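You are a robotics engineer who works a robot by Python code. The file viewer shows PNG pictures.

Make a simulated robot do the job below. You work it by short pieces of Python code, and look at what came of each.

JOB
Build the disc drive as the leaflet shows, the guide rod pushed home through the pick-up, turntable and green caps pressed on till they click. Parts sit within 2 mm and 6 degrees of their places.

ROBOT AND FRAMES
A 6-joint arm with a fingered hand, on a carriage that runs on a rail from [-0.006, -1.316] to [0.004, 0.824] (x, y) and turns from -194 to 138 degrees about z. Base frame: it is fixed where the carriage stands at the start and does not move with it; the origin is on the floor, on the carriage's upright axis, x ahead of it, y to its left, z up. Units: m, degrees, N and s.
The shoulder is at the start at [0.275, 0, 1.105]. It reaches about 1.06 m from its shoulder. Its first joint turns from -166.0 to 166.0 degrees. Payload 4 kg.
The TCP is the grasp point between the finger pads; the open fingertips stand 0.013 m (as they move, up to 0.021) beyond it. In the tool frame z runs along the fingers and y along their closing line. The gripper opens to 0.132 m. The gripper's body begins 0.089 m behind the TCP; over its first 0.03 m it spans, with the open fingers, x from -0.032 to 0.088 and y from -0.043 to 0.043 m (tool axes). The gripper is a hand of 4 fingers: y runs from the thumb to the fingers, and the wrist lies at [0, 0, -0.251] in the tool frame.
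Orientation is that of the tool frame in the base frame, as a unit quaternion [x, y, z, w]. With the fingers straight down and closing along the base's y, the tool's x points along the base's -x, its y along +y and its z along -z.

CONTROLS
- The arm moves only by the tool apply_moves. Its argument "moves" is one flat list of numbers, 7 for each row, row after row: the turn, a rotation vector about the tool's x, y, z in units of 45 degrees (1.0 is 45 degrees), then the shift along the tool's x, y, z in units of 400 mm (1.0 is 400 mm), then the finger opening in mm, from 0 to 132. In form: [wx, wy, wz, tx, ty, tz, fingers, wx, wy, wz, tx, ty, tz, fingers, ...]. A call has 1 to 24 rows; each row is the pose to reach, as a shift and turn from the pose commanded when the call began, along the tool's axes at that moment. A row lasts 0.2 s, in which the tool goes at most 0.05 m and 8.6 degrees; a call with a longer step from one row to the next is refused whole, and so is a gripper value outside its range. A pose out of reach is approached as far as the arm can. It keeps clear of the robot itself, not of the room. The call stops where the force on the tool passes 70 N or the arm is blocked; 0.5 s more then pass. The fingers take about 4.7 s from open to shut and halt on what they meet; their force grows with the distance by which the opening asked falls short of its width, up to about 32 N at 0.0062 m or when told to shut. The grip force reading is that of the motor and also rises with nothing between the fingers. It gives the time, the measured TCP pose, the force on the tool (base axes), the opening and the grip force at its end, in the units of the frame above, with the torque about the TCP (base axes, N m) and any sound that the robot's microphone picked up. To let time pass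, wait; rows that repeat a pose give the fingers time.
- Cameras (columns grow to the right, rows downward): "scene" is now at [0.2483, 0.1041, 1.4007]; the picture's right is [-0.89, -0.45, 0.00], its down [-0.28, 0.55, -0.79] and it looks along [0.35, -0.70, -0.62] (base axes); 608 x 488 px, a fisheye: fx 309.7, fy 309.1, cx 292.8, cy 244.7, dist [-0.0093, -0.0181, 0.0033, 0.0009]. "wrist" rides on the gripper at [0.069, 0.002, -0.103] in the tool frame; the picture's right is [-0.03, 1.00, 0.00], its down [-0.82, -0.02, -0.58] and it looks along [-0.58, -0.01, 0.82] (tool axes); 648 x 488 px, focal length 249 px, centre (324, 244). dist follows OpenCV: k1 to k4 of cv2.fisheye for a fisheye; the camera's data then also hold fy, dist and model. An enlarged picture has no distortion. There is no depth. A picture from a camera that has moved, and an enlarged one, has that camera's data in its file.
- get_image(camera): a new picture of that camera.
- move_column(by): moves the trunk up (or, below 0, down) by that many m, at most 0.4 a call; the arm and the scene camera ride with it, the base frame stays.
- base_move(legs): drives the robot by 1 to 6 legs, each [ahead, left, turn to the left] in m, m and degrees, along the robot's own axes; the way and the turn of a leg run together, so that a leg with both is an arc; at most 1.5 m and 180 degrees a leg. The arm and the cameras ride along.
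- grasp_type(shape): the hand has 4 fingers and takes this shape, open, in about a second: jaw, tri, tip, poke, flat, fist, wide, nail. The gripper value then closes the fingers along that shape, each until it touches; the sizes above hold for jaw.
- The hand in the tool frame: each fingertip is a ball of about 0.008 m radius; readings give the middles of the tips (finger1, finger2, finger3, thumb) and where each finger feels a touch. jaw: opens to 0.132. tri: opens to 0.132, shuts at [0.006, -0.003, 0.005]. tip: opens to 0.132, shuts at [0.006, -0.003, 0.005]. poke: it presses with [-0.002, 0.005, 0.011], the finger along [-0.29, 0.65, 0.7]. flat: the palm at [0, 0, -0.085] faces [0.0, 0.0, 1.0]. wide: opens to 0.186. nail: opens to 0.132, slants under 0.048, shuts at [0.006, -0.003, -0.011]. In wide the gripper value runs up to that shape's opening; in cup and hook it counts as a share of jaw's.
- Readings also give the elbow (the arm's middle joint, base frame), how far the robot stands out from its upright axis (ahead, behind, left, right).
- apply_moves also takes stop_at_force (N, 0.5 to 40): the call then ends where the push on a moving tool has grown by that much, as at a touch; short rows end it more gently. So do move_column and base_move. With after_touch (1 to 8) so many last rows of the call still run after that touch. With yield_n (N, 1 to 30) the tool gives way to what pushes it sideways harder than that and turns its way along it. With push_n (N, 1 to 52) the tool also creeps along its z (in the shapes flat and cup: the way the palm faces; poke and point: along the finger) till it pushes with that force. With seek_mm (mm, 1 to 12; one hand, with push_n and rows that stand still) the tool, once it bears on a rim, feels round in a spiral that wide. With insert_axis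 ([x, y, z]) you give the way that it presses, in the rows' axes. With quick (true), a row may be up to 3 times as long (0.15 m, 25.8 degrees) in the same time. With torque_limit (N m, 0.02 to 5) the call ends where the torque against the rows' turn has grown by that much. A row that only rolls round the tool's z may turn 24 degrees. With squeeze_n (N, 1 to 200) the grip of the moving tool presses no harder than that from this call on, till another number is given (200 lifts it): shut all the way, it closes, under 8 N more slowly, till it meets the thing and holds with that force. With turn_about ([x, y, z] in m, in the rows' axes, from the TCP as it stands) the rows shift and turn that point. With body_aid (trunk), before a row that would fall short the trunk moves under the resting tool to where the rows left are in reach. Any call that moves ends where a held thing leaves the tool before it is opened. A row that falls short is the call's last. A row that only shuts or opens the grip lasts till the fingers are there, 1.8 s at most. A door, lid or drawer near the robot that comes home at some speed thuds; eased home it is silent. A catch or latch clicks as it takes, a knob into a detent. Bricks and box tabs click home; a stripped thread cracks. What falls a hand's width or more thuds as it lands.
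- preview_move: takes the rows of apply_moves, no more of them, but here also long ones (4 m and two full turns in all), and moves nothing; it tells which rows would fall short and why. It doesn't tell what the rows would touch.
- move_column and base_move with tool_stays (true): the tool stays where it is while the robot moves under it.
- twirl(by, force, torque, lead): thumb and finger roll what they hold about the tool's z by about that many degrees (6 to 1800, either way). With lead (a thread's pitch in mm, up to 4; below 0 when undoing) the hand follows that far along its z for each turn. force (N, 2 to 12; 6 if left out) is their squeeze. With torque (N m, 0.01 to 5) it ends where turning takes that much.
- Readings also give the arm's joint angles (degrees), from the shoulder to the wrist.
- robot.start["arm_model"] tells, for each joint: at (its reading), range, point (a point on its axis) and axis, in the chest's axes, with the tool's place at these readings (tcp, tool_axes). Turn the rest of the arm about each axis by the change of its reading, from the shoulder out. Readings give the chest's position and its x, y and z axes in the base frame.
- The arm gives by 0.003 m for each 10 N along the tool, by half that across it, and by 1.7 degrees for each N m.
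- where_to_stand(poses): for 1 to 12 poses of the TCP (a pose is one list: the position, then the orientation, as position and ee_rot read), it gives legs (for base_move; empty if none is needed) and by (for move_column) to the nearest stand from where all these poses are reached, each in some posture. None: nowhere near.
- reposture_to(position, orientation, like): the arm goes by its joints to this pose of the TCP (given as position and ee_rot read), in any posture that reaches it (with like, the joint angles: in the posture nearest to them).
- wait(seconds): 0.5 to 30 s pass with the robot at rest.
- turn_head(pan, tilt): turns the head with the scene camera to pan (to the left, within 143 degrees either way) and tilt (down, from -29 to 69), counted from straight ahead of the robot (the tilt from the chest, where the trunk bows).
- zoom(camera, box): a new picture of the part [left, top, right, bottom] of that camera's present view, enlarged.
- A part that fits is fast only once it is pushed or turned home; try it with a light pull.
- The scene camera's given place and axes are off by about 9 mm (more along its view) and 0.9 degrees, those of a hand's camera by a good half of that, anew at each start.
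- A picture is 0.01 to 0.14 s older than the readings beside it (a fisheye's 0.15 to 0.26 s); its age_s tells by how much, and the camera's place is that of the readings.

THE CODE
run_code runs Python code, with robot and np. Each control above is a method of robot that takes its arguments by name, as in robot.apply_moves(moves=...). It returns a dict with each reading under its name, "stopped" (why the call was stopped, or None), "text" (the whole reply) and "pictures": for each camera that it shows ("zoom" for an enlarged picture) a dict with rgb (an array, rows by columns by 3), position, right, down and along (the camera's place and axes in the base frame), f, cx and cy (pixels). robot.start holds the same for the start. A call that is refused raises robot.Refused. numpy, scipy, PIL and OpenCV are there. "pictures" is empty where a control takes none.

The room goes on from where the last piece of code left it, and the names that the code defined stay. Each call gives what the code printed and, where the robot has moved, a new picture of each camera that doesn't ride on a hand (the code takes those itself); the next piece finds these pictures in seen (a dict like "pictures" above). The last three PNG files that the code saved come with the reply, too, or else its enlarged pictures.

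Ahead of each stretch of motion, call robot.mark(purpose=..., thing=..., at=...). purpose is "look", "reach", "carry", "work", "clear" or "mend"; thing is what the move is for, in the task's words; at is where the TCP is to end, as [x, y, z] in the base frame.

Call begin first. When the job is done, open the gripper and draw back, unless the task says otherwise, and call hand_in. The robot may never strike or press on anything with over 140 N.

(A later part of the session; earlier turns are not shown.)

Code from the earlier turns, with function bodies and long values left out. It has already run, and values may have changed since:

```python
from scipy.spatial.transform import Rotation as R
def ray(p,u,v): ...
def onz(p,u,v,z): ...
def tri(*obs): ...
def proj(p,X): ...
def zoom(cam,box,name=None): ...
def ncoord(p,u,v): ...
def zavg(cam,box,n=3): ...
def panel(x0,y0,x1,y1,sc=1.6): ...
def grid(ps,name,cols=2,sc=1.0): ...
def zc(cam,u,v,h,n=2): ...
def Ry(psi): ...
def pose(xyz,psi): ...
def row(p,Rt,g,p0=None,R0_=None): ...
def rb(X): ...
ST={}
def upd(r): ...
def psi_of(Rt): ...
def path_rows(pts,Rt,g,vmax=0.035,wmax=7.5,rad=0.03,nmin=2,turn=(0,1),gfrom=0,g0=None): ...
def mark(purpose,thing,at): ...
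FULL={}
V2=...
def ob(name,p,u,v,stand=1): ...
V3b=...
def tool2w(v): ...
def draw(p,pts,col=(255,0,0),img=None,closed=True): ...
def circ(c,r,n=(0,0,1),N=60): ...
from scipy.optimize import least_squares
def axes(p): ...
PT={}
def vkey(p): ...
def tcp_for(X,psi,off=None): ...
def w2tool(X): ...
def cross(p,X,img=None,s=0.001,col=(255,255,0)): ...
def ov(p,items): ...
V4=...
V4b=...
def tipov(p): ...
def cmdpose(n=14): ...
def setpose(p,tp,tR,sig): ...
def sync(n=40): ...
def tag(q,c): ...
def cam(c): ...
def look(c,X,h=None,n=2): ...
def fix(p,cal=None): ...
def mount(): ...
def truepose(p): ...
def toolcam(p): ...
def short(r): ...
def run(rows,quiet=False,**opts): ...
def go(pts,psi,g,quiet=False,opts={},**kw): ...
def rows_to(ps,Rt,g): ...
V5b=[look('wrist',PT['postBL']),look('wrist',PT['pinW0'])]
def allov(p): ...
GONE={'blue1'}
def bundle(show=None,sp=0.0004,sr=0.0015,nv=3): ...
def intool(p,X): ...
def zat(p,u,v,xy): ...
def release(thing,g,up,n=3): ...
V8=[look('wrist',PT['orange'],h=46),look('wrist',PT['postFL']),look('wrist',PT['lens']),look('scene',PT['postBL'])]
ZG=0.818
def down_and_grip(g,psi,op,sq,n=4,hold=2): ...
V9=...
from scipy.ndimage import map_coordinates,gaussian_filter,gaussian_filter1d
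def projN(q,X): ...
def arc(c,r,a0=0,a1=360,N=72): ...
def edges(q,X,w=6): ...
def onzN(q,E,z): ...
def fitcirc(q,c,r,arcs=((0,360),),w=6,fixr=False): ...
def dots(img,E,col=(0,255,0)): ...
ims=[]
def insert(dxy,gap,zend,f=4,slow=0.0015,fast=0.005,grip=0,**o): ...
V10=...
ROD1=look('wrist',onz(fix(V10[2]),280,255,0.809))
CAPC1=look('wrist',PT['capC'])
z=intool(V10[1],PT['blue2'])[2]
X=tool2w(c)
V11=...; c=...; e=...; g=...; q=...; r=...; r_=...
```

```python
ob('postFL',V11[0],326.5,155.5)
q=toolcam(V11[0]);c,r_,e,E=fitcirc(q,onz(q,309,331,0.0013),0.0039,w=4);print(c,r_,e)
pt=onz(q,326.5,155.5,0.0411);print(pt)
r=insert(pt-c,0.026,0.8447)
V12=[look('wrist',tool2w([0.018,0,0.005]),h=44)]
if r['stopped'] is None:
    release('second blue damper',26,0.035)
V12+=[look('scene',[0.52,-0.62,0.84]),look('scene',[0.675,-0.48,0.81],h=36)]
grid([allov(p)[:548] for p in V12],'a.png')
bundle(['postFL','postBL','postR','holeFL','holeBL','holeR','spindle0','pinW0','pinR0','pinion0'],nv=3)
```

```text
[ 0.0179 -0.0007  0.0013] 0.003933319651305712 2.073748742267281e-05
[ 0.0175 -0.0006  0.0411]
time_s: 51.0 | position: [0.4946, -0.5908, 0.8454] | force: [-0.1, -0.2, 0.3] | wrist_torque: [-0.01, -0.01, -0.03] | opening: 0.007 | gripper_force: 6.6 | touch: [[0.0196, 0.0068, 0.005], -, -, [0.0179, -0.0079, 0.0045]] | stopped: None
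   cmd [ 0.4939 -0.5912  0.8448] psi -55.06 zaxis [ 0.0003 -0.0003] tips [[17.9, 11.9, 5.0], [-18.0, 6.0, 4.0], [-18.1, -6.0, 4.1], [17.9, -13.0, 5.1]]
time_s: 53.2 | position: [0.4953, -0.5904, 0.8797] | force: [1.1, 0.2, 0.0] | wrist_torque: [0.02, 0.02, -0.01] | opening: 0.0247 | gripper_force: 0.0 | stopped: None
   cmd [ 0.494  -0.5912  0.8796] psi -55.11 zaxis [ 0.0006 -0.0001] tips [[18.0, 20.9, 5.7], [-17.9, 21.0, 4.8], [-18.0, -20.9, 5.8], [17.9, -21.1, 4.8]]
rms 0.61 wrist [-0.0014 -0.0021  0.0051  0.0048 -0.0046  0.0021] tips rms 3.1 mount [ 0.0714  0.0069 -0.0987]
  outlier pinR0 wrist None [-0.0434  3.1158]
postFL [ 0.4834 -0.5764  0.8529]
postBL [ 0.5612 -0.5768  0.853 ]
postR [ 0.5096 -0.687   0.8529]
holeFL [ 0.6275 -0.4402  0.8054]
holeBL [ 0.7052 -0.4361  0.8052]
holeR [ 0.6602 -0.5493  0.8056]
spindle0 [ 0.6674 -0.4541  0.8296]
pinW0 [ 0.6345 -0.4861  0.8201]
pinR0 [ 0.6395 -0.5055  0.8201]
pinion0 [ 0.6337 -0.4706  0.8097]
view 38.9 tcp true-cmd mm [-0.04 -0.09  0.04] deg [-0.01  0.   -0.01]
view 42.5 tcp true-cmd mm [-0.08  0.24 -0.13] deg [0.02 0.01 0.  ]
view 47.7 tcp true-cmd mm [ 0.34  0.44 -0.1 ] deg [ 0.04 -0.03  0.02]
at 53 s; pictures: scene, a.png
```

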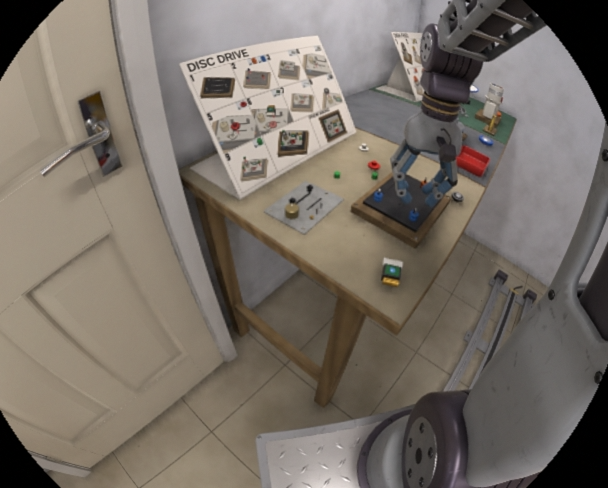

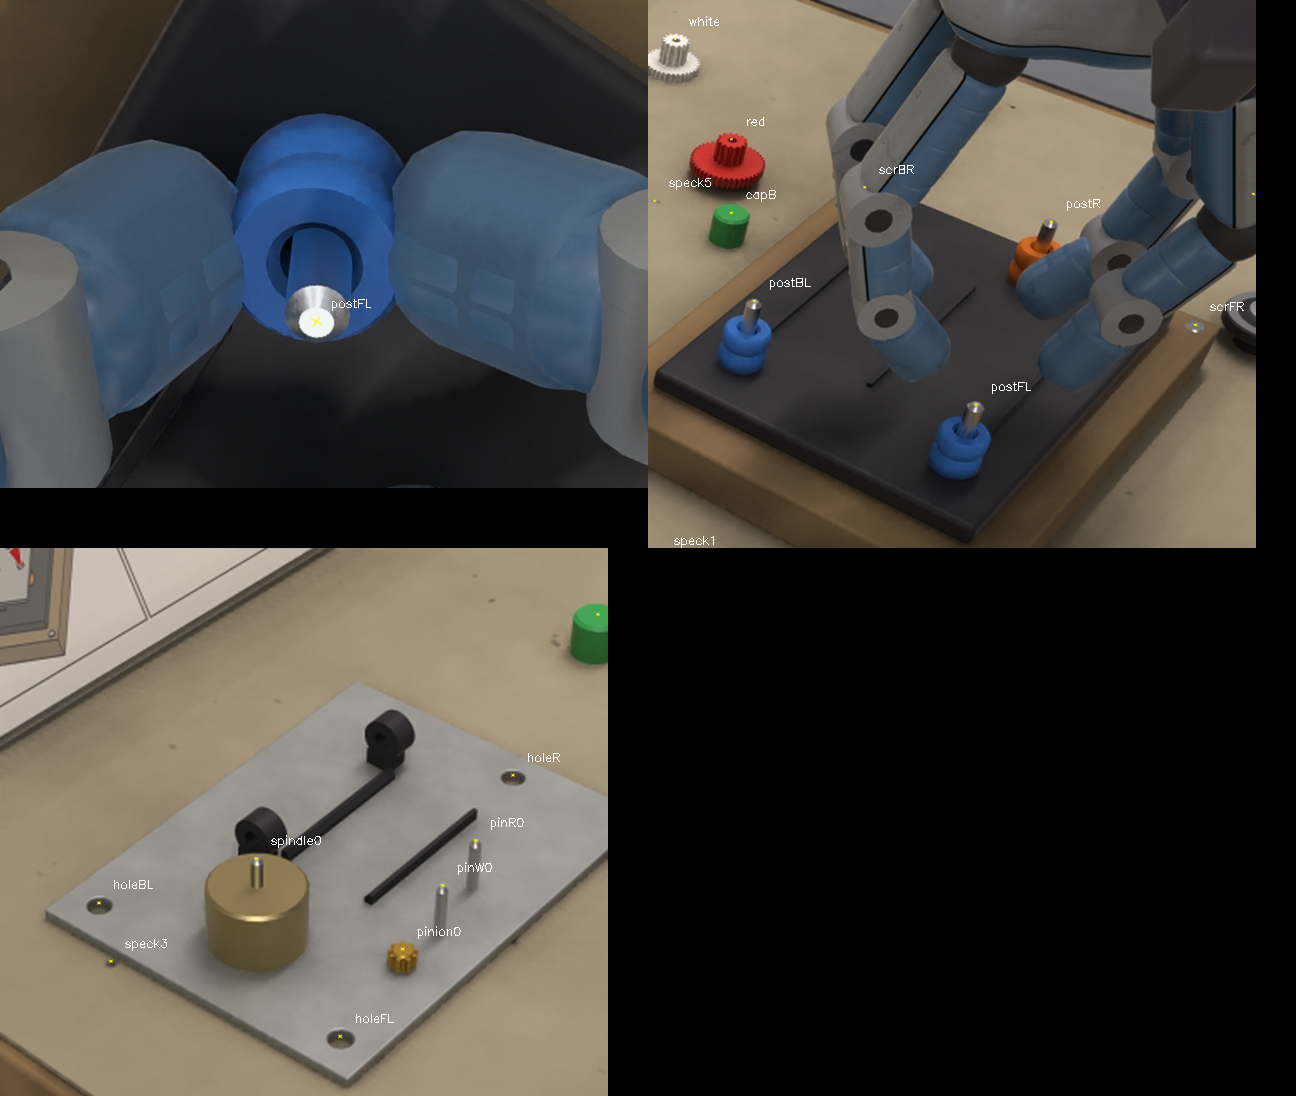

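```python
ob('postFL',V12[0],316,323)
D0=V12[2];qs=fix(D0);qt=fix(V2[2]);q4=fix(V4[1]);q5=fix(V5b[1]);q4b=fix(V4b[3])
ex=PT['holeBL']-PT['holeFL'];ex[2]=0;ex/=np.linalg.norm(ex);ey=np.cross([0,0,1],ex);o_=(PT['holeBL']+PT['holeFL'])/2
print('yaw',np.degrees(np.arctan2(ex[1],ex[0])))
def dk(X): return (np.array([(X-o_)@ex,(X-o_)@ey,X[2]-o_[2]])*1000).round(1)
zm=zat(qs,257,337,PT['spindle0']);print('motor top',zm)
c,r_,e,E=fitcirc(qt,[*PT['spindle0'][:2],zm],0.0118,w=4);print(c,r_,e,dk(c))
for k in('holeR','spindle0','pinW0','pinR0','pinion0'): print(k,dk(PT[k]))
print('rail front L end',dk(tri((qs,369,351),(qt,266,227),(q4,241,300))[0]))
print('rail front R end',dk(tri((qs,475,263),(qt,169,344),(q4b,159,465))[0]))
print('rail back L end',dk(tri((qt,333,279),(q4,254,428),(q5,360,388))[0]))
print('supL foot corners',dk(onz(q5,369,377,o_[2])),dk(onz(q5,420,374,o_[2])),dk(onz(q4,262,418,o_[2])),dk(onz(q4,309,416,o_[2])))
print('supL ring',[dk(onz(qt,*uv,o_[2]+0.011)) for uv in [(339,283),(355,263),(382,284),(365,305)]])
for uv,y in [((252,289),-0.0175),((381,189),-0.075)]:
    o,d=ray(qs,*uv);t=(y-(o-o_)@ey)/(d@ey);print('hole',dk(o+t*d))
```

```text
yaw 3.051779965330444
motor top 0.821294780942319
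[ 0.6679 -0.4539  0.8213] 0.012440081598891099 9.259947882704709e-05 [  0.8 -15.8  16. ]
holeR [ -12.  -110.6    0.3]
spindle0 [  0.3 -16.   24.3]
pinW0 [-34.4 -46.2  14.8]
pinR0 [-30.4 -65.9  14.8]
pinion0 [-34.3 -30.7   4.4]
rail front L end [-13.6 -44.1   1.5]
rail front R end [-13.9 -89.7   2. ]
rail back L end [ 13.5 -44.1   2.6]
supL foot corners [ 15.  -43.1   0. ] [ 14.9 -36.3   0. ] [ 15.4 -42.9   0. ] [ 15.5 -36.1   0. ]
supL ring [array([ 12.2, -42.6,  11. ]), array([ 11.8, -35.4,  11. ]), array([ 22.9, -35.4,  11. ]), array([ 23.4, -43.1,  11. ])]
hole [  2.9 -17.5  28.6]
hole [  7. -75.  24.]
at 53 s; pictures: none, as the robot has not moved
```

```python
def Rt_(psi,tilt): return Ry(psi)*R.from_euler('y',tilt,degrees=True)
RD=Rt_(2,-12)
MOT=o_-0.016*ey+[0.0002,0,0.011]
g=tcp_for(MOT,RD)
mark('reach','deck plate',g)
r=go([[g[0],g[1],0.885],g+[0,0,0.028]],RD,37,rad=0.04)
V13=[look('wrist',PT['spindle0']-[0,0,0.01],h=50),look('wrist',[0.632,-0.463,0.81],h=60),look('wrist',PT['holeR']),FULL['wrist_raw']]
grid([allov(p) for p in V13[:3]]+[V13[3]],'a.png')
```

```text
time_s: 55.8 | position: [0.6846, -0.4537, 0.8532] | force: [0.2, 0.3, 0.5] | wrist_torque: [-0.01, -0.04, -0.01] | opening: 0.0357 | gripper_force: 0.0 | stopped: None
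   cmd [ 0.6837 -0.4531  0.853 ] psi 2.09 zaxis [0.2067 0.008 ] tips [[18.1, 25.9, 6.0], [-18.0, 25.9, 5.0], [-18.1, -27.1, 6.1], [18.0, -26.1, 5.1]]
at 56 s; pictures: scene, a.png
```

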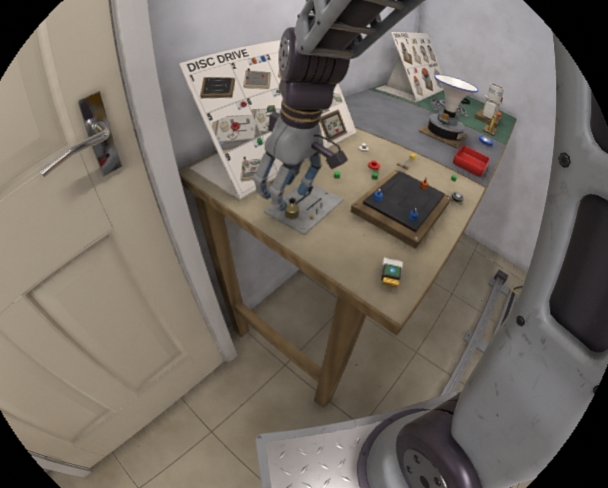

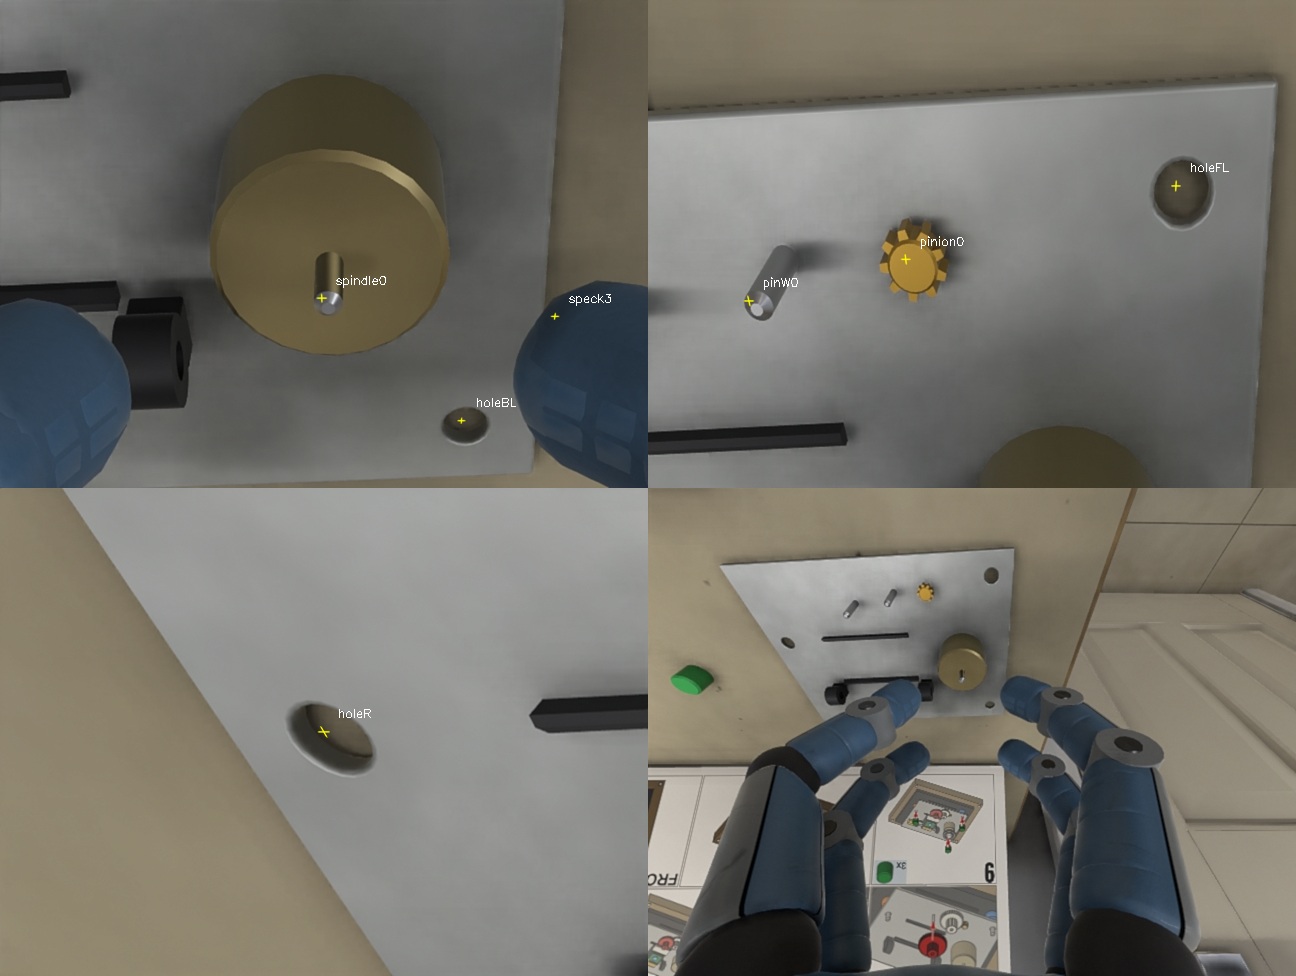

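```python
ob('spindle0',V13[0],328,307.5);ob('holeBL',V13[0],465.5,425.5);ob('holeFL',V13[1],534.5,192.5);ob('pinion0',V13[1],264.5,267.5);ob('pinW0',V13[1],108,310.5);ob('holeR',V13[2],332,251)
bundle(['holeFL','holeBL','holeR','spindle0'],nv=1)
def deckframe():
    global ex,ey,o_
    ex=PT['holeBL']-PT['holeFL'];ex[2]=0;ex/=np.linalg.norm(ex);ey=np.cross([0,0,1],ex);o_=(PT['holeBL']+PT['holeFL'])/2
deckframe()
def dw(x,y,z): return o_+(x*ex+y*ey+[0,0,z])/1000
V13b=[look('wrist',dw(16,-92,6)),look('wrist',dw(10,-40,6)),look('wrist',PT['capA']),look('wrist',PT['pinR0'])]
def gam(im,g=0.55): return (255*(im/255.)**g).astype(np.uint8)
grid([gam(allov(p)) for p in V13b],'a.png')
```

```text
rms 0.61 wrist [-0.0021 -0.0015  0.0049  0.0047 -0.0047  0.0019] tips rms 3.3 mount [ 0.0716  0.0068 -0.0988]
  outlier pinR0 wrist None [-0.0224  3.1235]
holeFL [ 0.6275 -0.4399  0.8056]
holeBL [ 0.7054 -0.4358  0.8053]
holeR [ 0.6603 -0.5491  0.8057]
spindle0 [ 0.6677 -0.4538  0.8298]
view 55.8 tcp true-cmd mm [-0.42 -0.41 -0.3 ] deg [-0.03  0.02  0.01]
at 56 s; pictures: a.png
```

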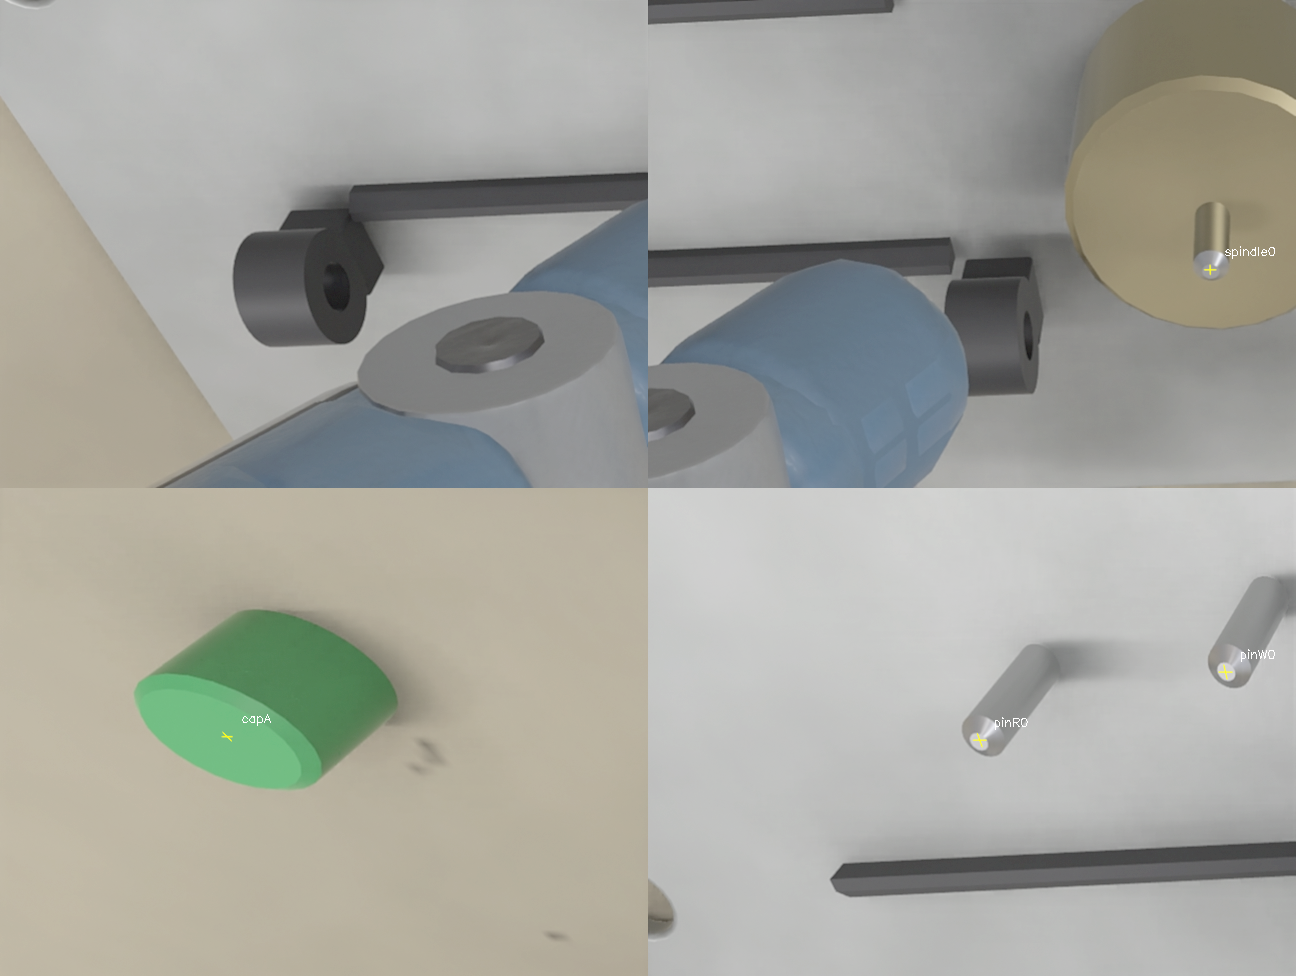

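```python
ob('pinR0',V13b[3],331,254);ob('capA',V13b[2],225,250)
ob('supR0',V13b[0],336.5,287);ob('supL0',V13b[1],380.5,337);ob('supR0',D0,381,189);ob('supL0',D0,252,289)
bundle(['capA'],nv=1);deckframe()
DK={k:dk(PT[k]) for k in('holeFL','holeBL','holeR','spindle0','pinW0','pinR0','pinion0','supR0','supL0')};print(DK)
q=fix(V13b[0]);print('back rail R end',[dk(onz(q,*uv,o_[2]+z)) for uv,z in[((355,186),0),((349,203),0.002),((357,221),0.002)]],'foot',[dk(onz(q,*uv,o_[2])) for uv in[(291,211),(384,267)]])
q=fix(V13b[3]);print('front rail R end',[dk(onz(q,*uv,o_[2]+z)) for uv,z in[((195,376),0),((182,392),0.002),((191,408),0.002)]])
X=tool2w(intool(V13[0],[*PT['spindle0'][:2],o_[2]+0.0108]))
g=tcp_for(X,RD,[0.018,0,0.0055])
r=down_and_grip(g,RD,37,22,n=5)
V14=[look('wrist',PT['spindle0']-[0,0,0.01],h=55),look('wrist',[0.632,-0.463,0.81],h=70),look('wrist',PT['holeR']),look('scene',[0.675,-0.48,0.81],h=40)]
grid([allov(p) for p in V14[:3]]+[allov(V14[3])[60:548]],'a.png')
```

```text
rms 0.60 wrist [-0.0026 -0.0016  0.0049  0.0047 -0.0047  0.0018] tips rms 3.3 mount [ 0.0717  0.0068 -0.0988]
  outlier pinR0 wrist None [-0.1047  3.3645]
capA [ 0.6822 -0.6153  0.8152]
view 55.8 tcp true-cmd mm [-0.42 -0.41 -0.34] deg [-0.02  0.01  0.  ]
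{'holeFL': array([-39. ,   0. ,   0.1]), 'holeBL': array([39. , -0. , -0.1]), 'holeR': array([ -11.9, -110.8,    0.2]), 'spindle0': array([  0.4, -16. ,  24.3]), 'pinW0': array([-34.1, -46.3,  14.7]), 'pinR0': array([-30.2, -66. ,  14.8]), 'pinion0': array([-34.2, -30.8,   4.4]), 'supR0': array([ 17.9, -90.7,   9.9]), 'supL0': array([ 18. , -35.8,   9.8])}
back rail R end [array([ 12.7, -90. ,   0. ]), array([ 13.3, -90.2,   2. ]), array([ 15.6, -90.3,   2. ])] foot [array([ 15.4, -97.9,   0. ]), array([ 23.1, -91.2,   0. ])]
front rail R end [array([-14.6, -90.1,   0. ]), array([-14.1, -90.6,   2. ]), array([-12.6, -90.6,   2. ])]
time_s: 59.4 | position: [0.685, -0.4526, 0.8259] | force: [-0.6, -0.3, -0.7] | mean force: [0.07, -0.06, -0.16] | wrist_torque: [-0.01, -0.01, -0.01] | opening: 0.0144 | gripper_force: 9.3 | touch: [[0.0193, 0.0145, 0.0045], -, -, [0.0192, -0.0126, 0.004]] | stopped: None
   cmd [ 0.6846 -0.453   0.8258] psi 2.02 zaxis [0.2076 0.0071] tips [[18.1, 18.0, 5.1], [-17.9, 6.1, 4.0], [-17.8, -3.8, 5.0], [18.1, -16.9, 5.1]]
at 59 s; pictures: scene, a.png
```

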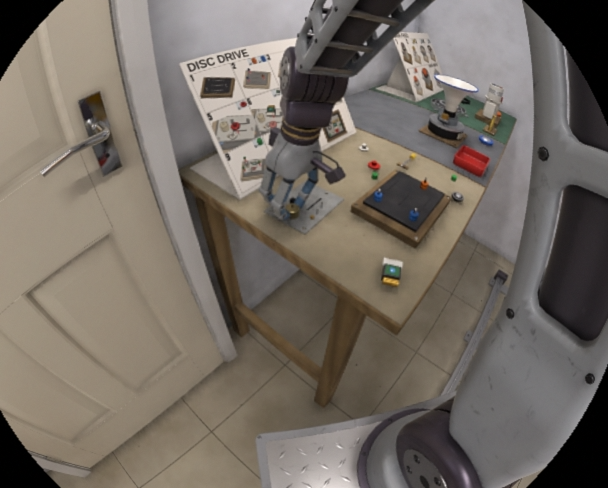

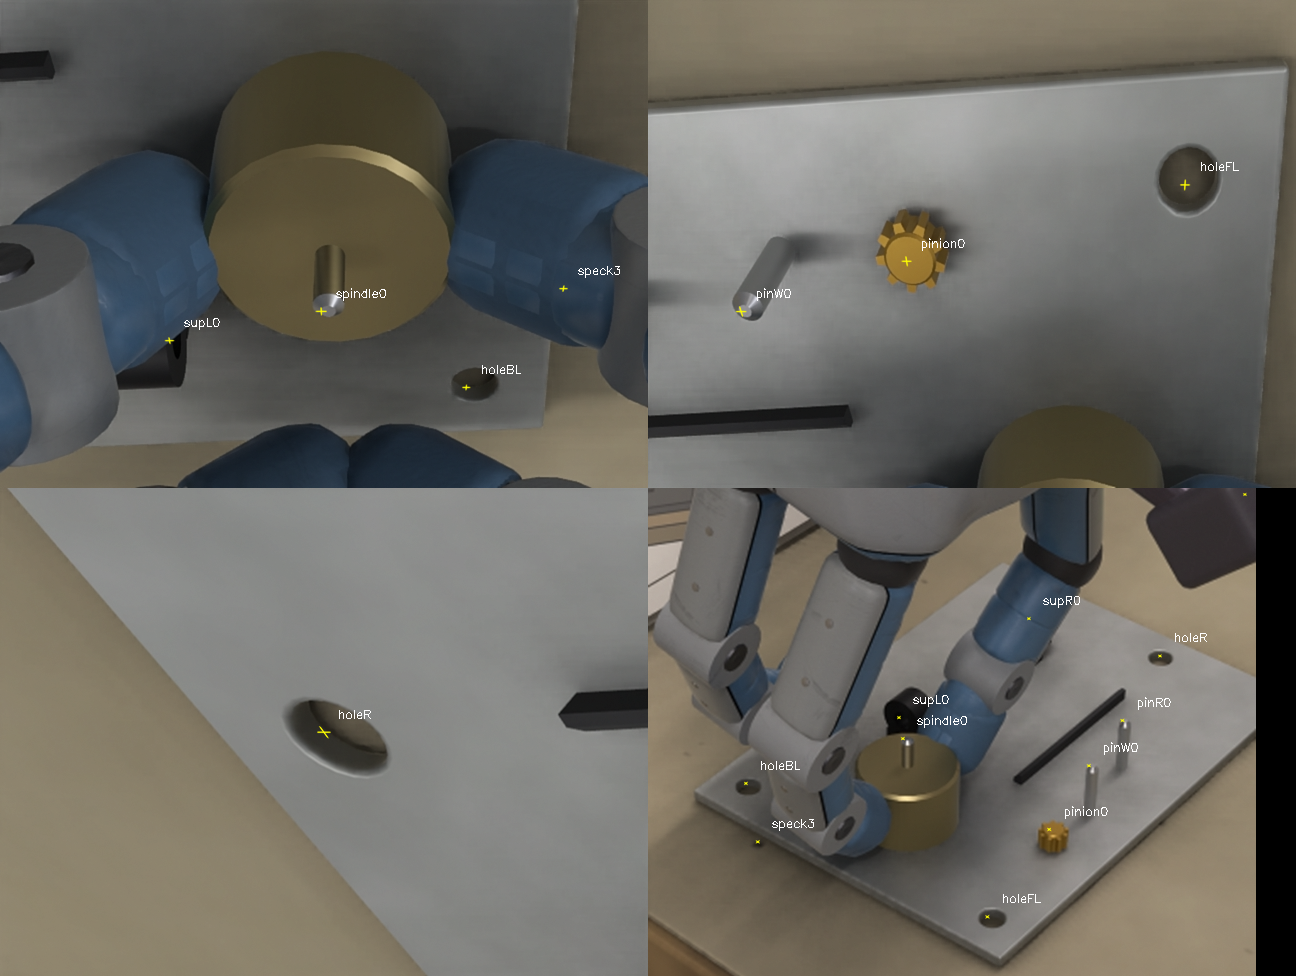

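```python
GONE|=set(DK)
EX=PT['postBL']-PT['postFL'];EX[2]=0;EX/=np.linalg.norm(EX);EY=np.cross([0,0,1],EX);OO=(PT['postBL']+PT['postFL'])/2
print('posts yaw',np.degrees(np.arctan2(EX[1],EX[0])),(PT['postR']-OO)@EX,(PT['postR']-OO)@EY)
DT0={k:w2tool(PT[k]) for k in DK}
mark('carry','deck plate',[0.539,-0.593,0.866])
p=ST['p'].copy()
r=run(rows_to([p+[0,0,d] for d in(0.002,0.006,0.012,0.016)],ST['R'],0))
def heldov(p,pts):
    q=fix(p);img=p['rgb'].copy()
    for k,v in pts.items(): img=cross(q,p['tcp']+p['R'].apply(v),img,0.0005)
    return img
V15=[look('wrist',tool2w(DT0['spindle0'])-[0,0,0.01],h=55),look('wrist',tool2w(DT0['pinion0'])+[0,0.006,0],h=70),look('wrist',tool2w(DT0['holeR'])),look('scene',[0.675,-0.48,0.82],h=40)]
grid([heldov(p,DT0) for p in V15[:3]]+[heldov(V15[3],DT0)[60:548]],'a.png')
```

```text
posts yaw -0.26865038652941553 -0.012199354324836357 -0.11052730863111626
time_s: 60.7 | position: [0.6852, -0.4527, 0.8437] | force: [0.1, -1.2, -1.6] | wrist_torque: [0.05, 0.0, -0.04] | opening: 0.0135 | gripper_force: 21.9 | touch: [[0.02, 0.0132, 0.0043], -, -, [0.0193, -0.0134, 0.0033]] | stopped: None
   cmd [ 0.6845 -0.453   0.8418] psi 1.93 zaxis [0.2093 0.0062] tips [[18.0, 18.0, 5.1], [-17.9, 6.1, 4.0], [-18.1, -4.0, 4.1], [17.9, -18.0, 5.0]]
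at 61 s; pictures: scene, a.png
```

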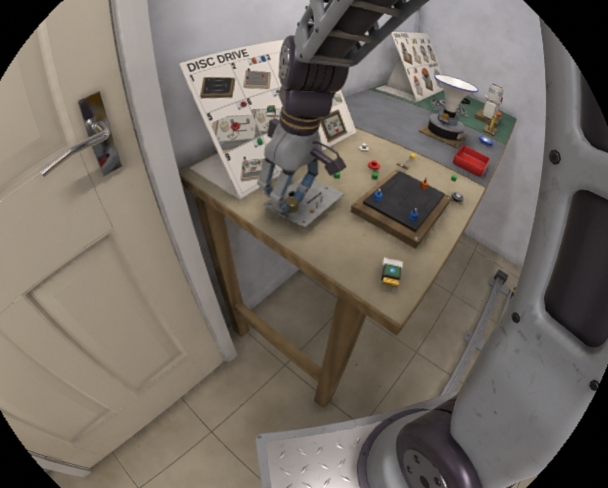

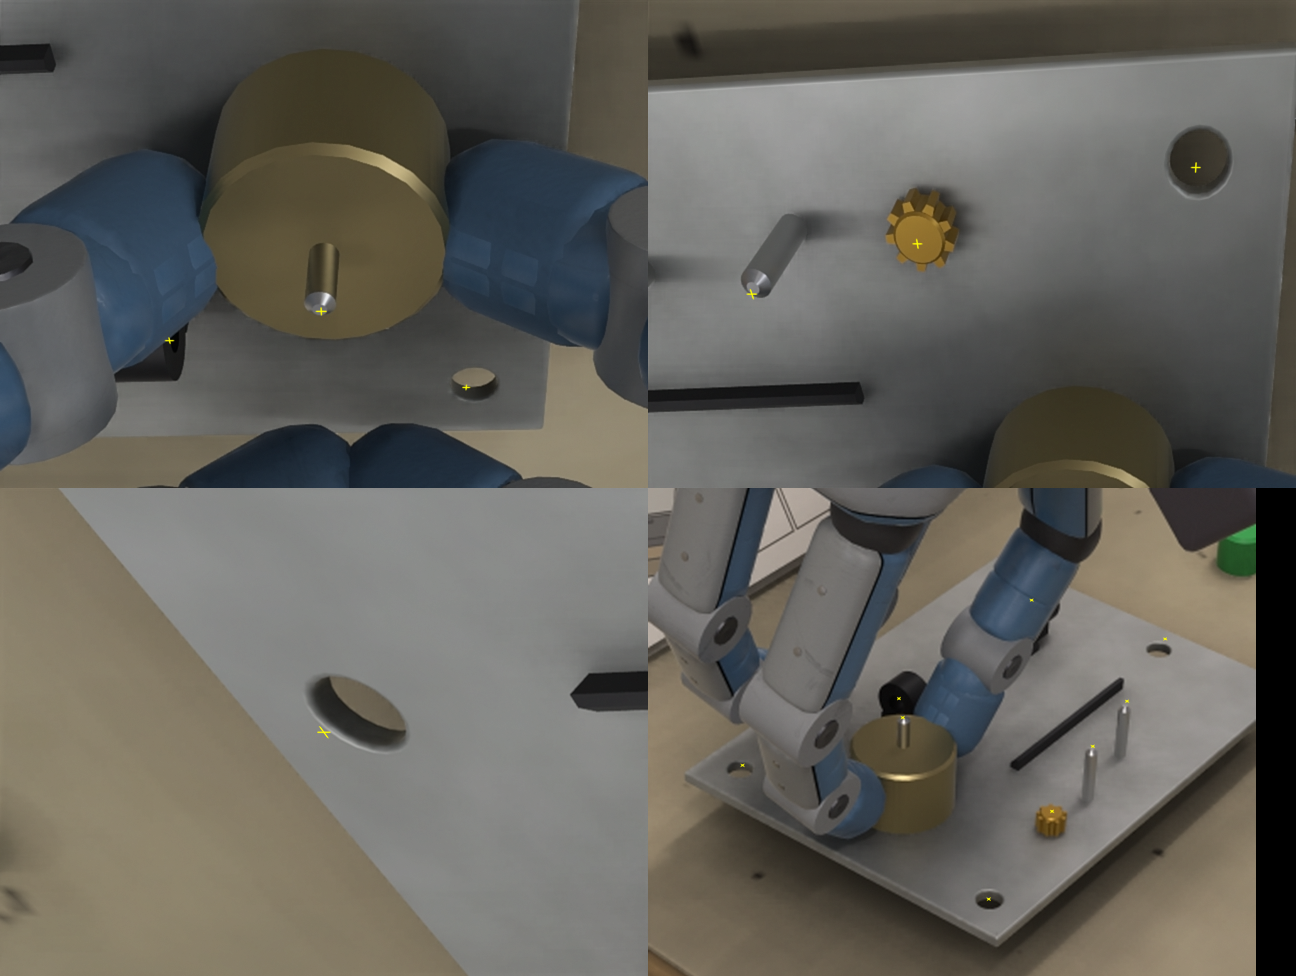

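```python
DM={'holeFL':(-39,0,0),'holeBL':(39,0,0),'holeR':(-12,-110.7,0),'spindle':(0.2,-16,24.3),'pinW':(-34.2,-46.3,14.6),'pinR':(-30.3,-66,14.6),'pinion':(-34.2,-30.8,4.3),'supR':(18,-90.7,9.8),'supL':(18,-35.8,9.8)}
DM={k:np.array(v)/1000 for k,v in DM.items()}
def pnp(obs,t0,Rg):
    def res(x):
        Rr=Rg*R.from_rotvec(x[3:]); return np.concatenate([projN(q,x[:3]+Rr.apply(X))[0]-[u,v] for q,X,u,v in obs])
    so=least_squares(res,np.r_[t0,0,0,0],x_scale=1e-3);print('pnp res',so.fun.round(1));return so.x[:3],Rg*R.from_rotvec(so.x[3:])
tq=[toolcam(p) for p in V15[:3]]
t_,R_=pnp([(tq[0],DM['spindle'],320,310),(tq[0],DM['holeBL'],474.5,384),(tq[1],DM['holeFL'],551.5,162.5),(tq[1],DM['pinion'],272,239),(tq[1],DM['pinW'],104.5,289),(tq[2],DM['holeR'],357,225)],w2tool(o_+[0,0,0.016]),ST['R'].inv())
print('deck now',tool2w(t_),(ST['R']*R_).as_rotvec(degrees=True))
RDECK=R.from_euler('z',-0.33,degrees=True)
def tool_for(Xo,Ro,t_,R_):
    Rt=Ro*R_.inv(); return np.array(Xo)-Rt.apply(t_),Rt
g,Rt=tool_for([*OO[:2],0.8529+0.0025+0.004],RDECK,t_,R_);print(g,psi_of(Rt))
r=go([[*ST['p'][:2],g[2]+0.018],g+[0,0,0.018],g],Rt,0,rad=0.03,vmax=0.028)
def dheld(k): return tool2w(t_+R_.apply(DM[k]))
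V16=[look('wrist',dheld('spindle')-[0,0,0.01],h=55),look('wrist',dheld('pinion')+[0,0.006,0],h=70),look('wrist',dheld('holeR')),look('scene',[0.52,-0.62,0.85],h=42)]
grid([allov(p) for p in V16[:3]]+[allov(V16[3])[60:548]],'a.png')
```

```text
pnp res [ 0.4 -1.9  0.5  0.8  0.7  0.4 -1.2  0.6 -0.2  1.  -0.2 -0.4]
deck now [ 0.6655 -0.4371  0.8222] [1.8561 0.7517 3.4868]
[ 0.54   -0.593   0.8798] -1.480527753320465
time_s: 63.9 | position: [0.5389, -0.5938, 0.8793] | force: [0.2, 0.6, -1.3] | wrist_torque: [0.01, -0.02, 0.0] | opening: 0.0135 | gripper_force: 22.1 | touch: [[0.0205, 0.0133, 0.0036], -, -, [0.02, -0.0132, 0.0034]] | stopped: None
   cmd [ 0.5404 -0.5933  0.8798] psi -1.29 zaxis [ 0.2202 -0.0405] tips [[18.1, 18.1, 5.0], [-17.9, 5.9, 3.9], [-17.9, -4.0, 4.0], [18.1, -17.0, 5.0]]
at 64 s; pictures: scene, a.png
```

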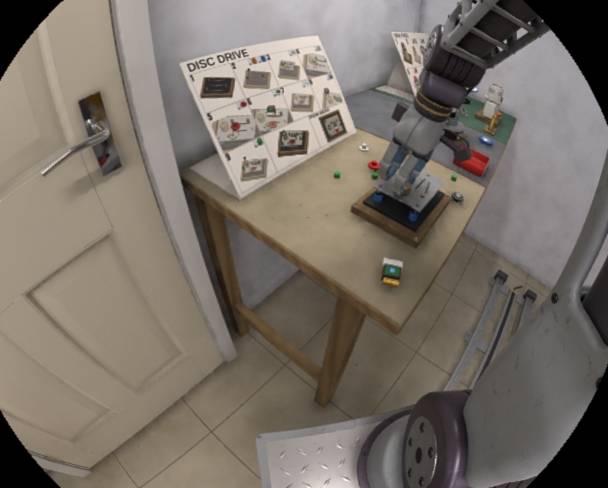

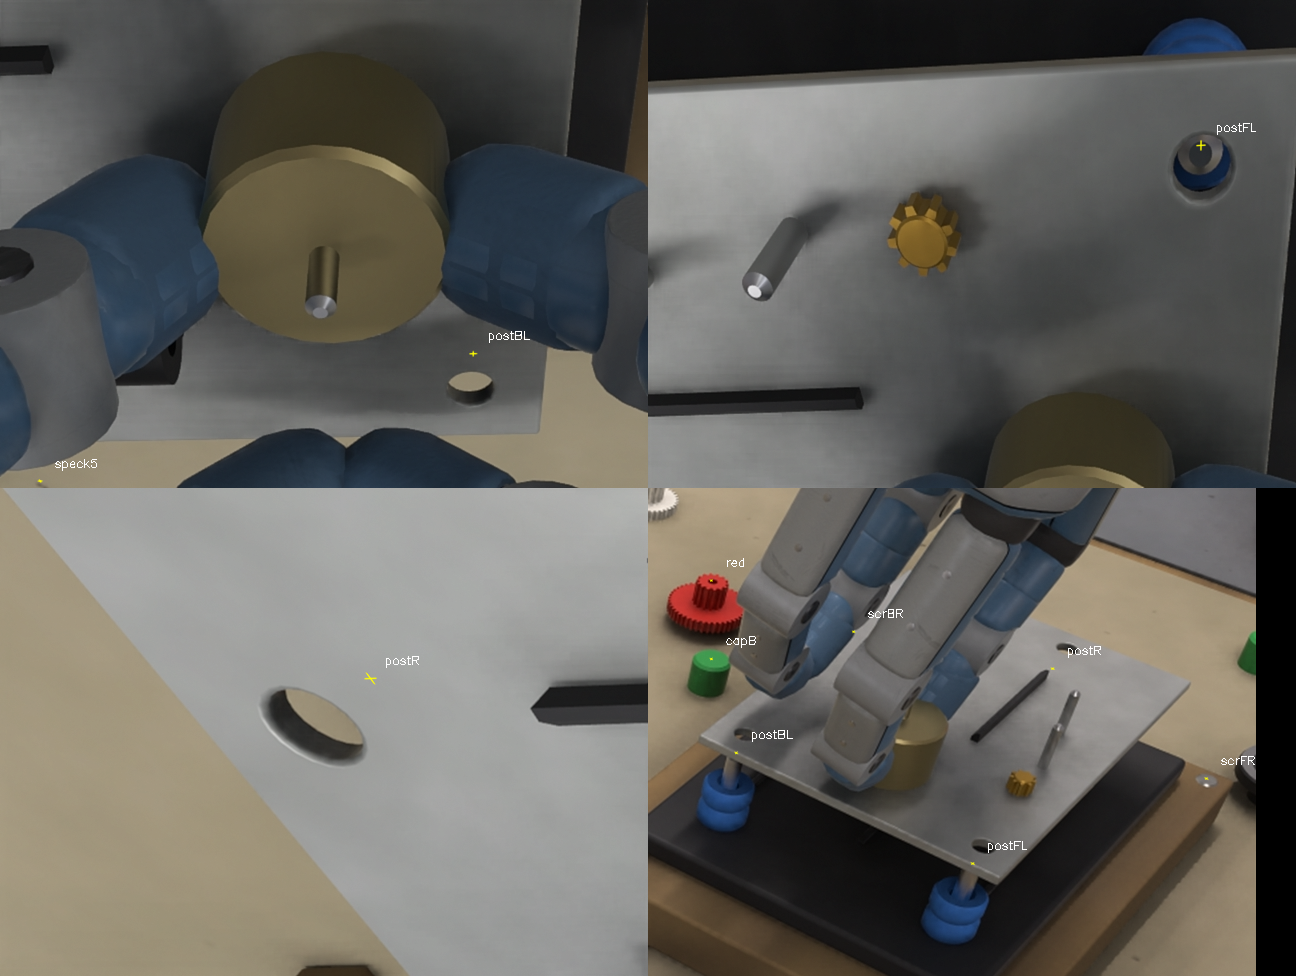

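```python
ob('postFL',V16[1],552,155.5)
bundle([],nv=1)
tq=[toolcam(p) for p in V16[:3]]
t_,R_=pnp([(tq[0],DM['spindle'],320,314),(tq[0],DM['holeBL'],470.5,389),(tq[1],DM['holeFL'],555,168),(tq[1],DM['pinion'],274,244),(tq[1],DM['pinW'],106,292),(tq[2],DM['holeR'],313,239)],t_,R_)
tp,tR=truepose(V16[0])
for k,pk,uv in(('holeFL','postFL',(337,358)),('holeBL','postBL',(96,247)),('holeR','postR',(418,160))):
    X=tp+tR.apply(t_+R_.apply(DM[k]));print(k,(X-PT[pk])*1000,proj(fix(V16[3]),X),uv)
print((tR*R_).as_rotvec(degrees=True))
grid([V16[3]['rgb'][160:520,30:570]],'a.png',1,2)
```

```text
rms 0.60 wrist [-0.0025 -0.0016  0.0046  0.0048 -0.0047  0.0017] tips rms 3.6 mount [ 0.0718  0.0069 -0.0989]
  outlier pinR0 wrist None [-0.0934  3.3644]
view 63.9 tcp true-cmd mm [-0.68  0.13 -0.31] deg [0.01 0.05 0.  ]
pnp res [ 0.6 -2.3  0.9  0.9  0.6  1.  -1.2  0.1 -0.5  1.4 -0.2 -0.5]
holeFL [-0.6459  0.1433  6.0869] [333.217  419.9992] (337, 358)
holeBL [-0.4877 -0.3348  6.0987] [ 94.5812 308.5723] (96, 247)
holeR [-1.0245 -0.2182  6.9577] [415.4464 223.1171] (418, 160)
[-0.4249 -0.0873 -0.6129]
at 64 s; pictures: a.png
```

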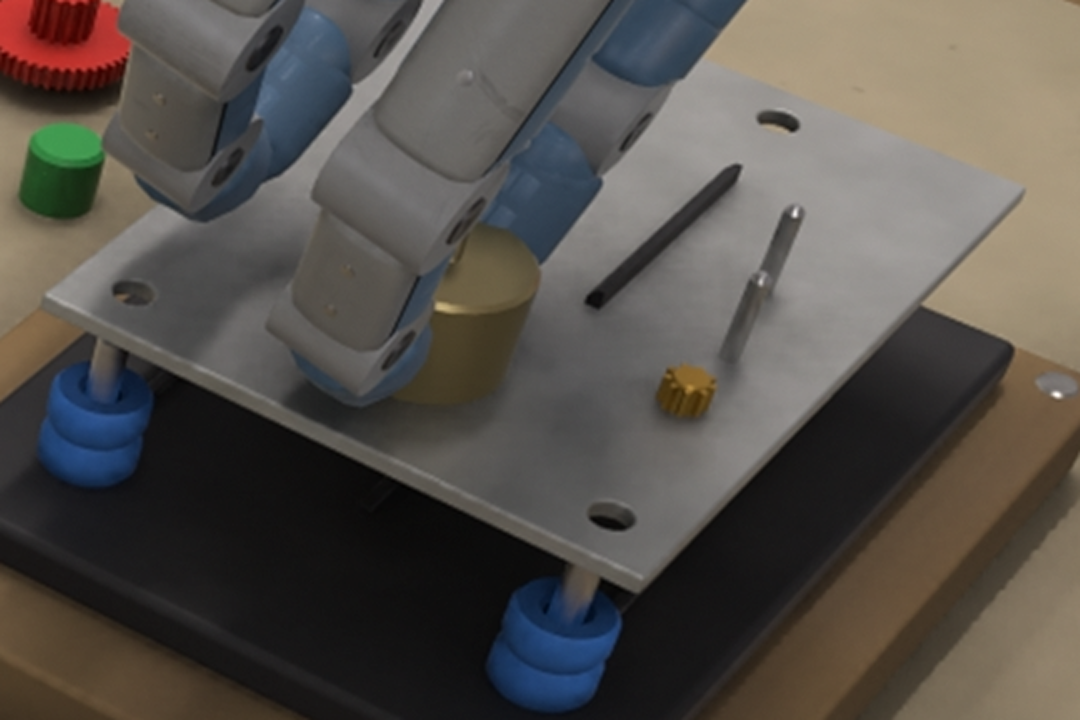

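```python
gt,Rtt=tool_for([*OO[:2],0.859],RDECK,t_,R_)
Rc=(Rtt*tR.inv())*ST['R'];gc=ST['p']+(gt-tp)+[0.0001,0,0]
zs=[0.858,0.8565,0.8555,0.8545,0.8535,0.852,0.850,0.848,0.847,0.8462,0.8456,0.845,0.8445]
r=run(rows_to([gc+[0,0,z-0.859] for z in zs],Rc,0),stop_at_force=4)
print('deck top at',ST['p'][2]-gc[2]+0.859)
V17=[look('wrist',dheld('spindle')-[0,0,0.01],h=55),look('wrist',dheld('pinion')+[0,0.006,0],h=70),look('wrist',dheld('holeR')),look('scene',[0.52,-0.62,0.85],h=42)]
grid([allov(p) for p in V17[:3]]+[allov(V17[3])[60:548]],'a.png')
```

```text
time_s: 66.8 | position: [0.5427, -0.5946, 0.8653] | force: [-0.7, 0.9, 0.5] | wrist_torque: [0.02, -0.01, 0.0] | opening: 0.0136 | gripper_force: 22.0 | touch: [[0.0203, 0.0134, 0.0044], -, -, [0.0206, -0.012, 0.0041]] | stopped: None
   cmd [ 0.5411 -0.5932  0.8648] psi -1.16 zaxis [ 0.2204 -0.0311] tips [[18.1, 18.0, 4.9], [-18.0, 6.0, 4.0], [-17.8, -4.0, 4.0], [18.1, -17.1, 3.9]]
deck top at 0.844505349881085
at 67 s; pictures: scene, a.png
```

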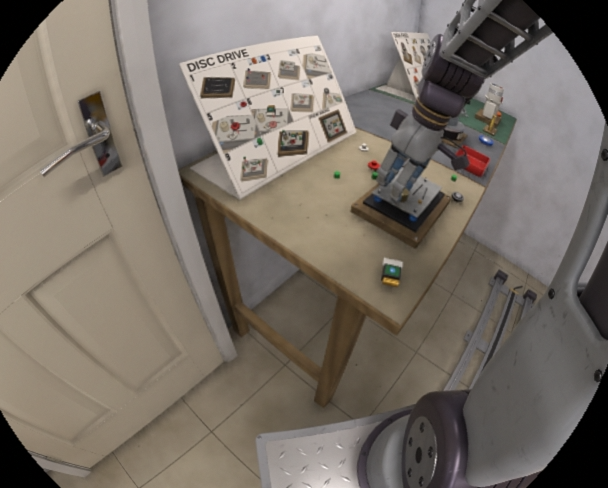

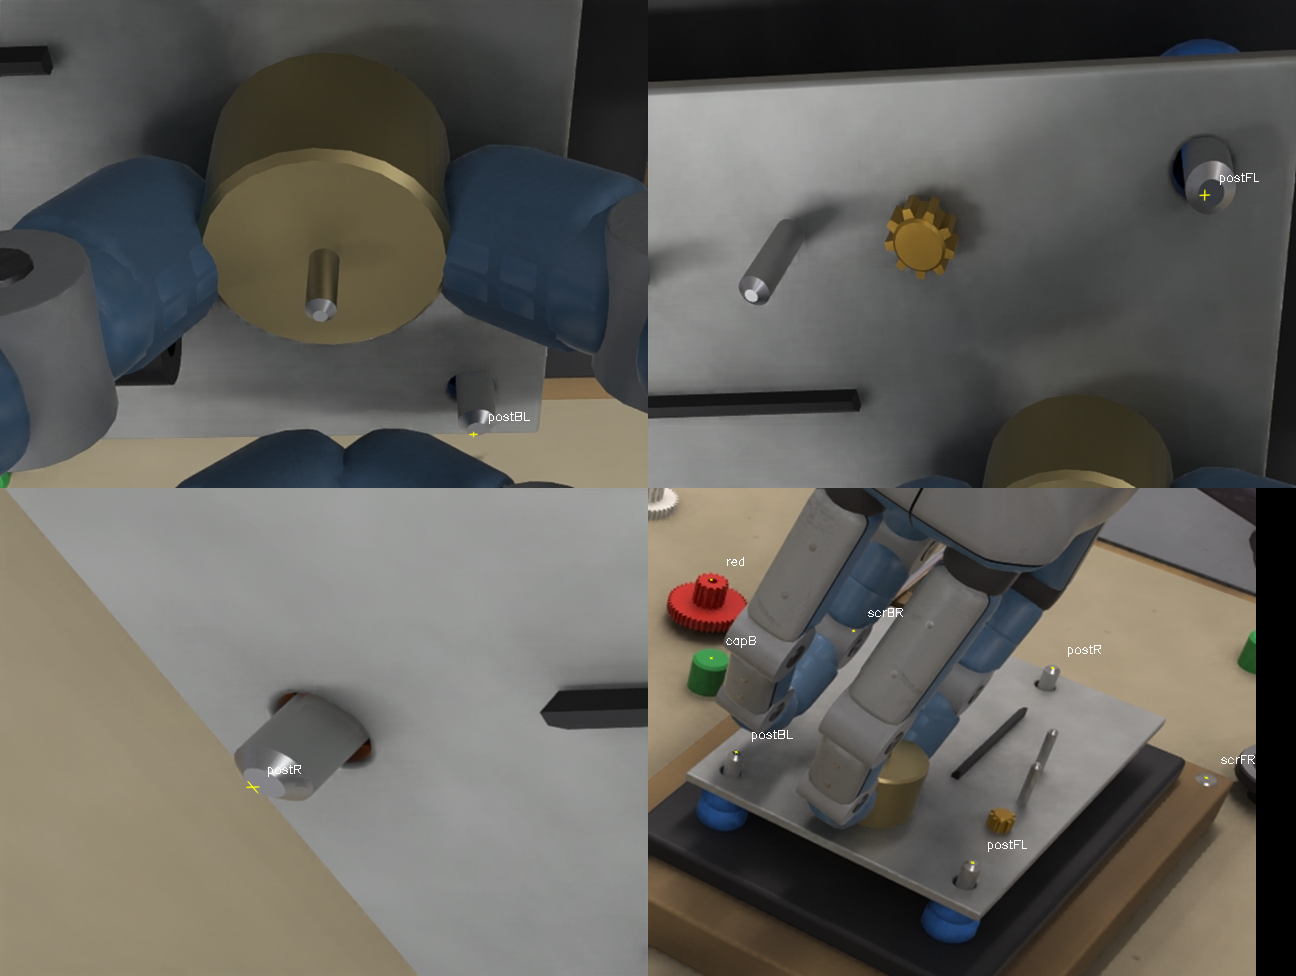

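```python
ob('postFL',V17[1],563,193);ob('postBL',V17[0],477,429);ob('postR',V17[2],264,294)
print('leaflet foot',onz(fix(V3b[3]),648,350,0.803),onz(fix(V3b[3]),420,480,0.803))
release('deck plate',37,0.034)
V18=[look('wrist',[0.488,-0.606,0.85],h=62),look('wrist',[0.53,-0.6,0.86],h=50),look('wrist',[0.53,-0.675,0.85],h=50),look('wrist',[0.492,-0.643,0.86])]
g=tcp_for([*PT['white'][:2],0.8155],-90)
mark('reach','white gear',g)
r=go([[g[0]-0.02,g[1]+0.02,0.895],g+[0,0,0.02]],-90,22,rad=0.05)
V19=[look('wrist',PT['white']-[0,0,0.005]),look('scene',[0.68,-0.74,0.81],h=30)]
grid([allov(p) for p in V18]+[allov(V19[0]),allov(V19[1])[60:548]],'a.png')
```

```text
leaflet foot [ 0.7769 -0.6688  0.803 ] [ 0.7752 -0.7659  0.803 ]
time_s: 69.1 | position: [0.5423, -0.5934, 0.8994] | force: [0.1, -0.1, 0.0] | wrist_torque: [0.01, 0.02, -0.01] | opening: 0.0371 | gripper_force: 0.0 | stopped: None
   cmd [ 0.5411 -0.5933  0.8987] psi -1.16 zaxis [ 0.2184 -0.0317] tips [[18.0, 27.0, 4.9], [-17.9, 27.0, 4.8], [-18.0, -26.0, 4.9], [18.1, -27.0, 5.0]]
time_s: 72.6 | position: [0.7112, -0.791, 0.8392] | force: [0.5, -0.7, -0.1] | wrist_torque: [-0.03, -0.03, 0.0] | opening: 0.0217 | gripper_force: 0.0 | stopped: None
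   cmd [ 0.711  -0.7917  0.8405] psi -89.99 zaxis [0.0007 0.0012] tips [[18.1, 19.0, 5.0], [-18.0, 18.9, 5.1], [-17.8, -18.9, 5.0], [18.1, -19.1, 5.0]]
at 73 s; pictures: scene, a.png
```

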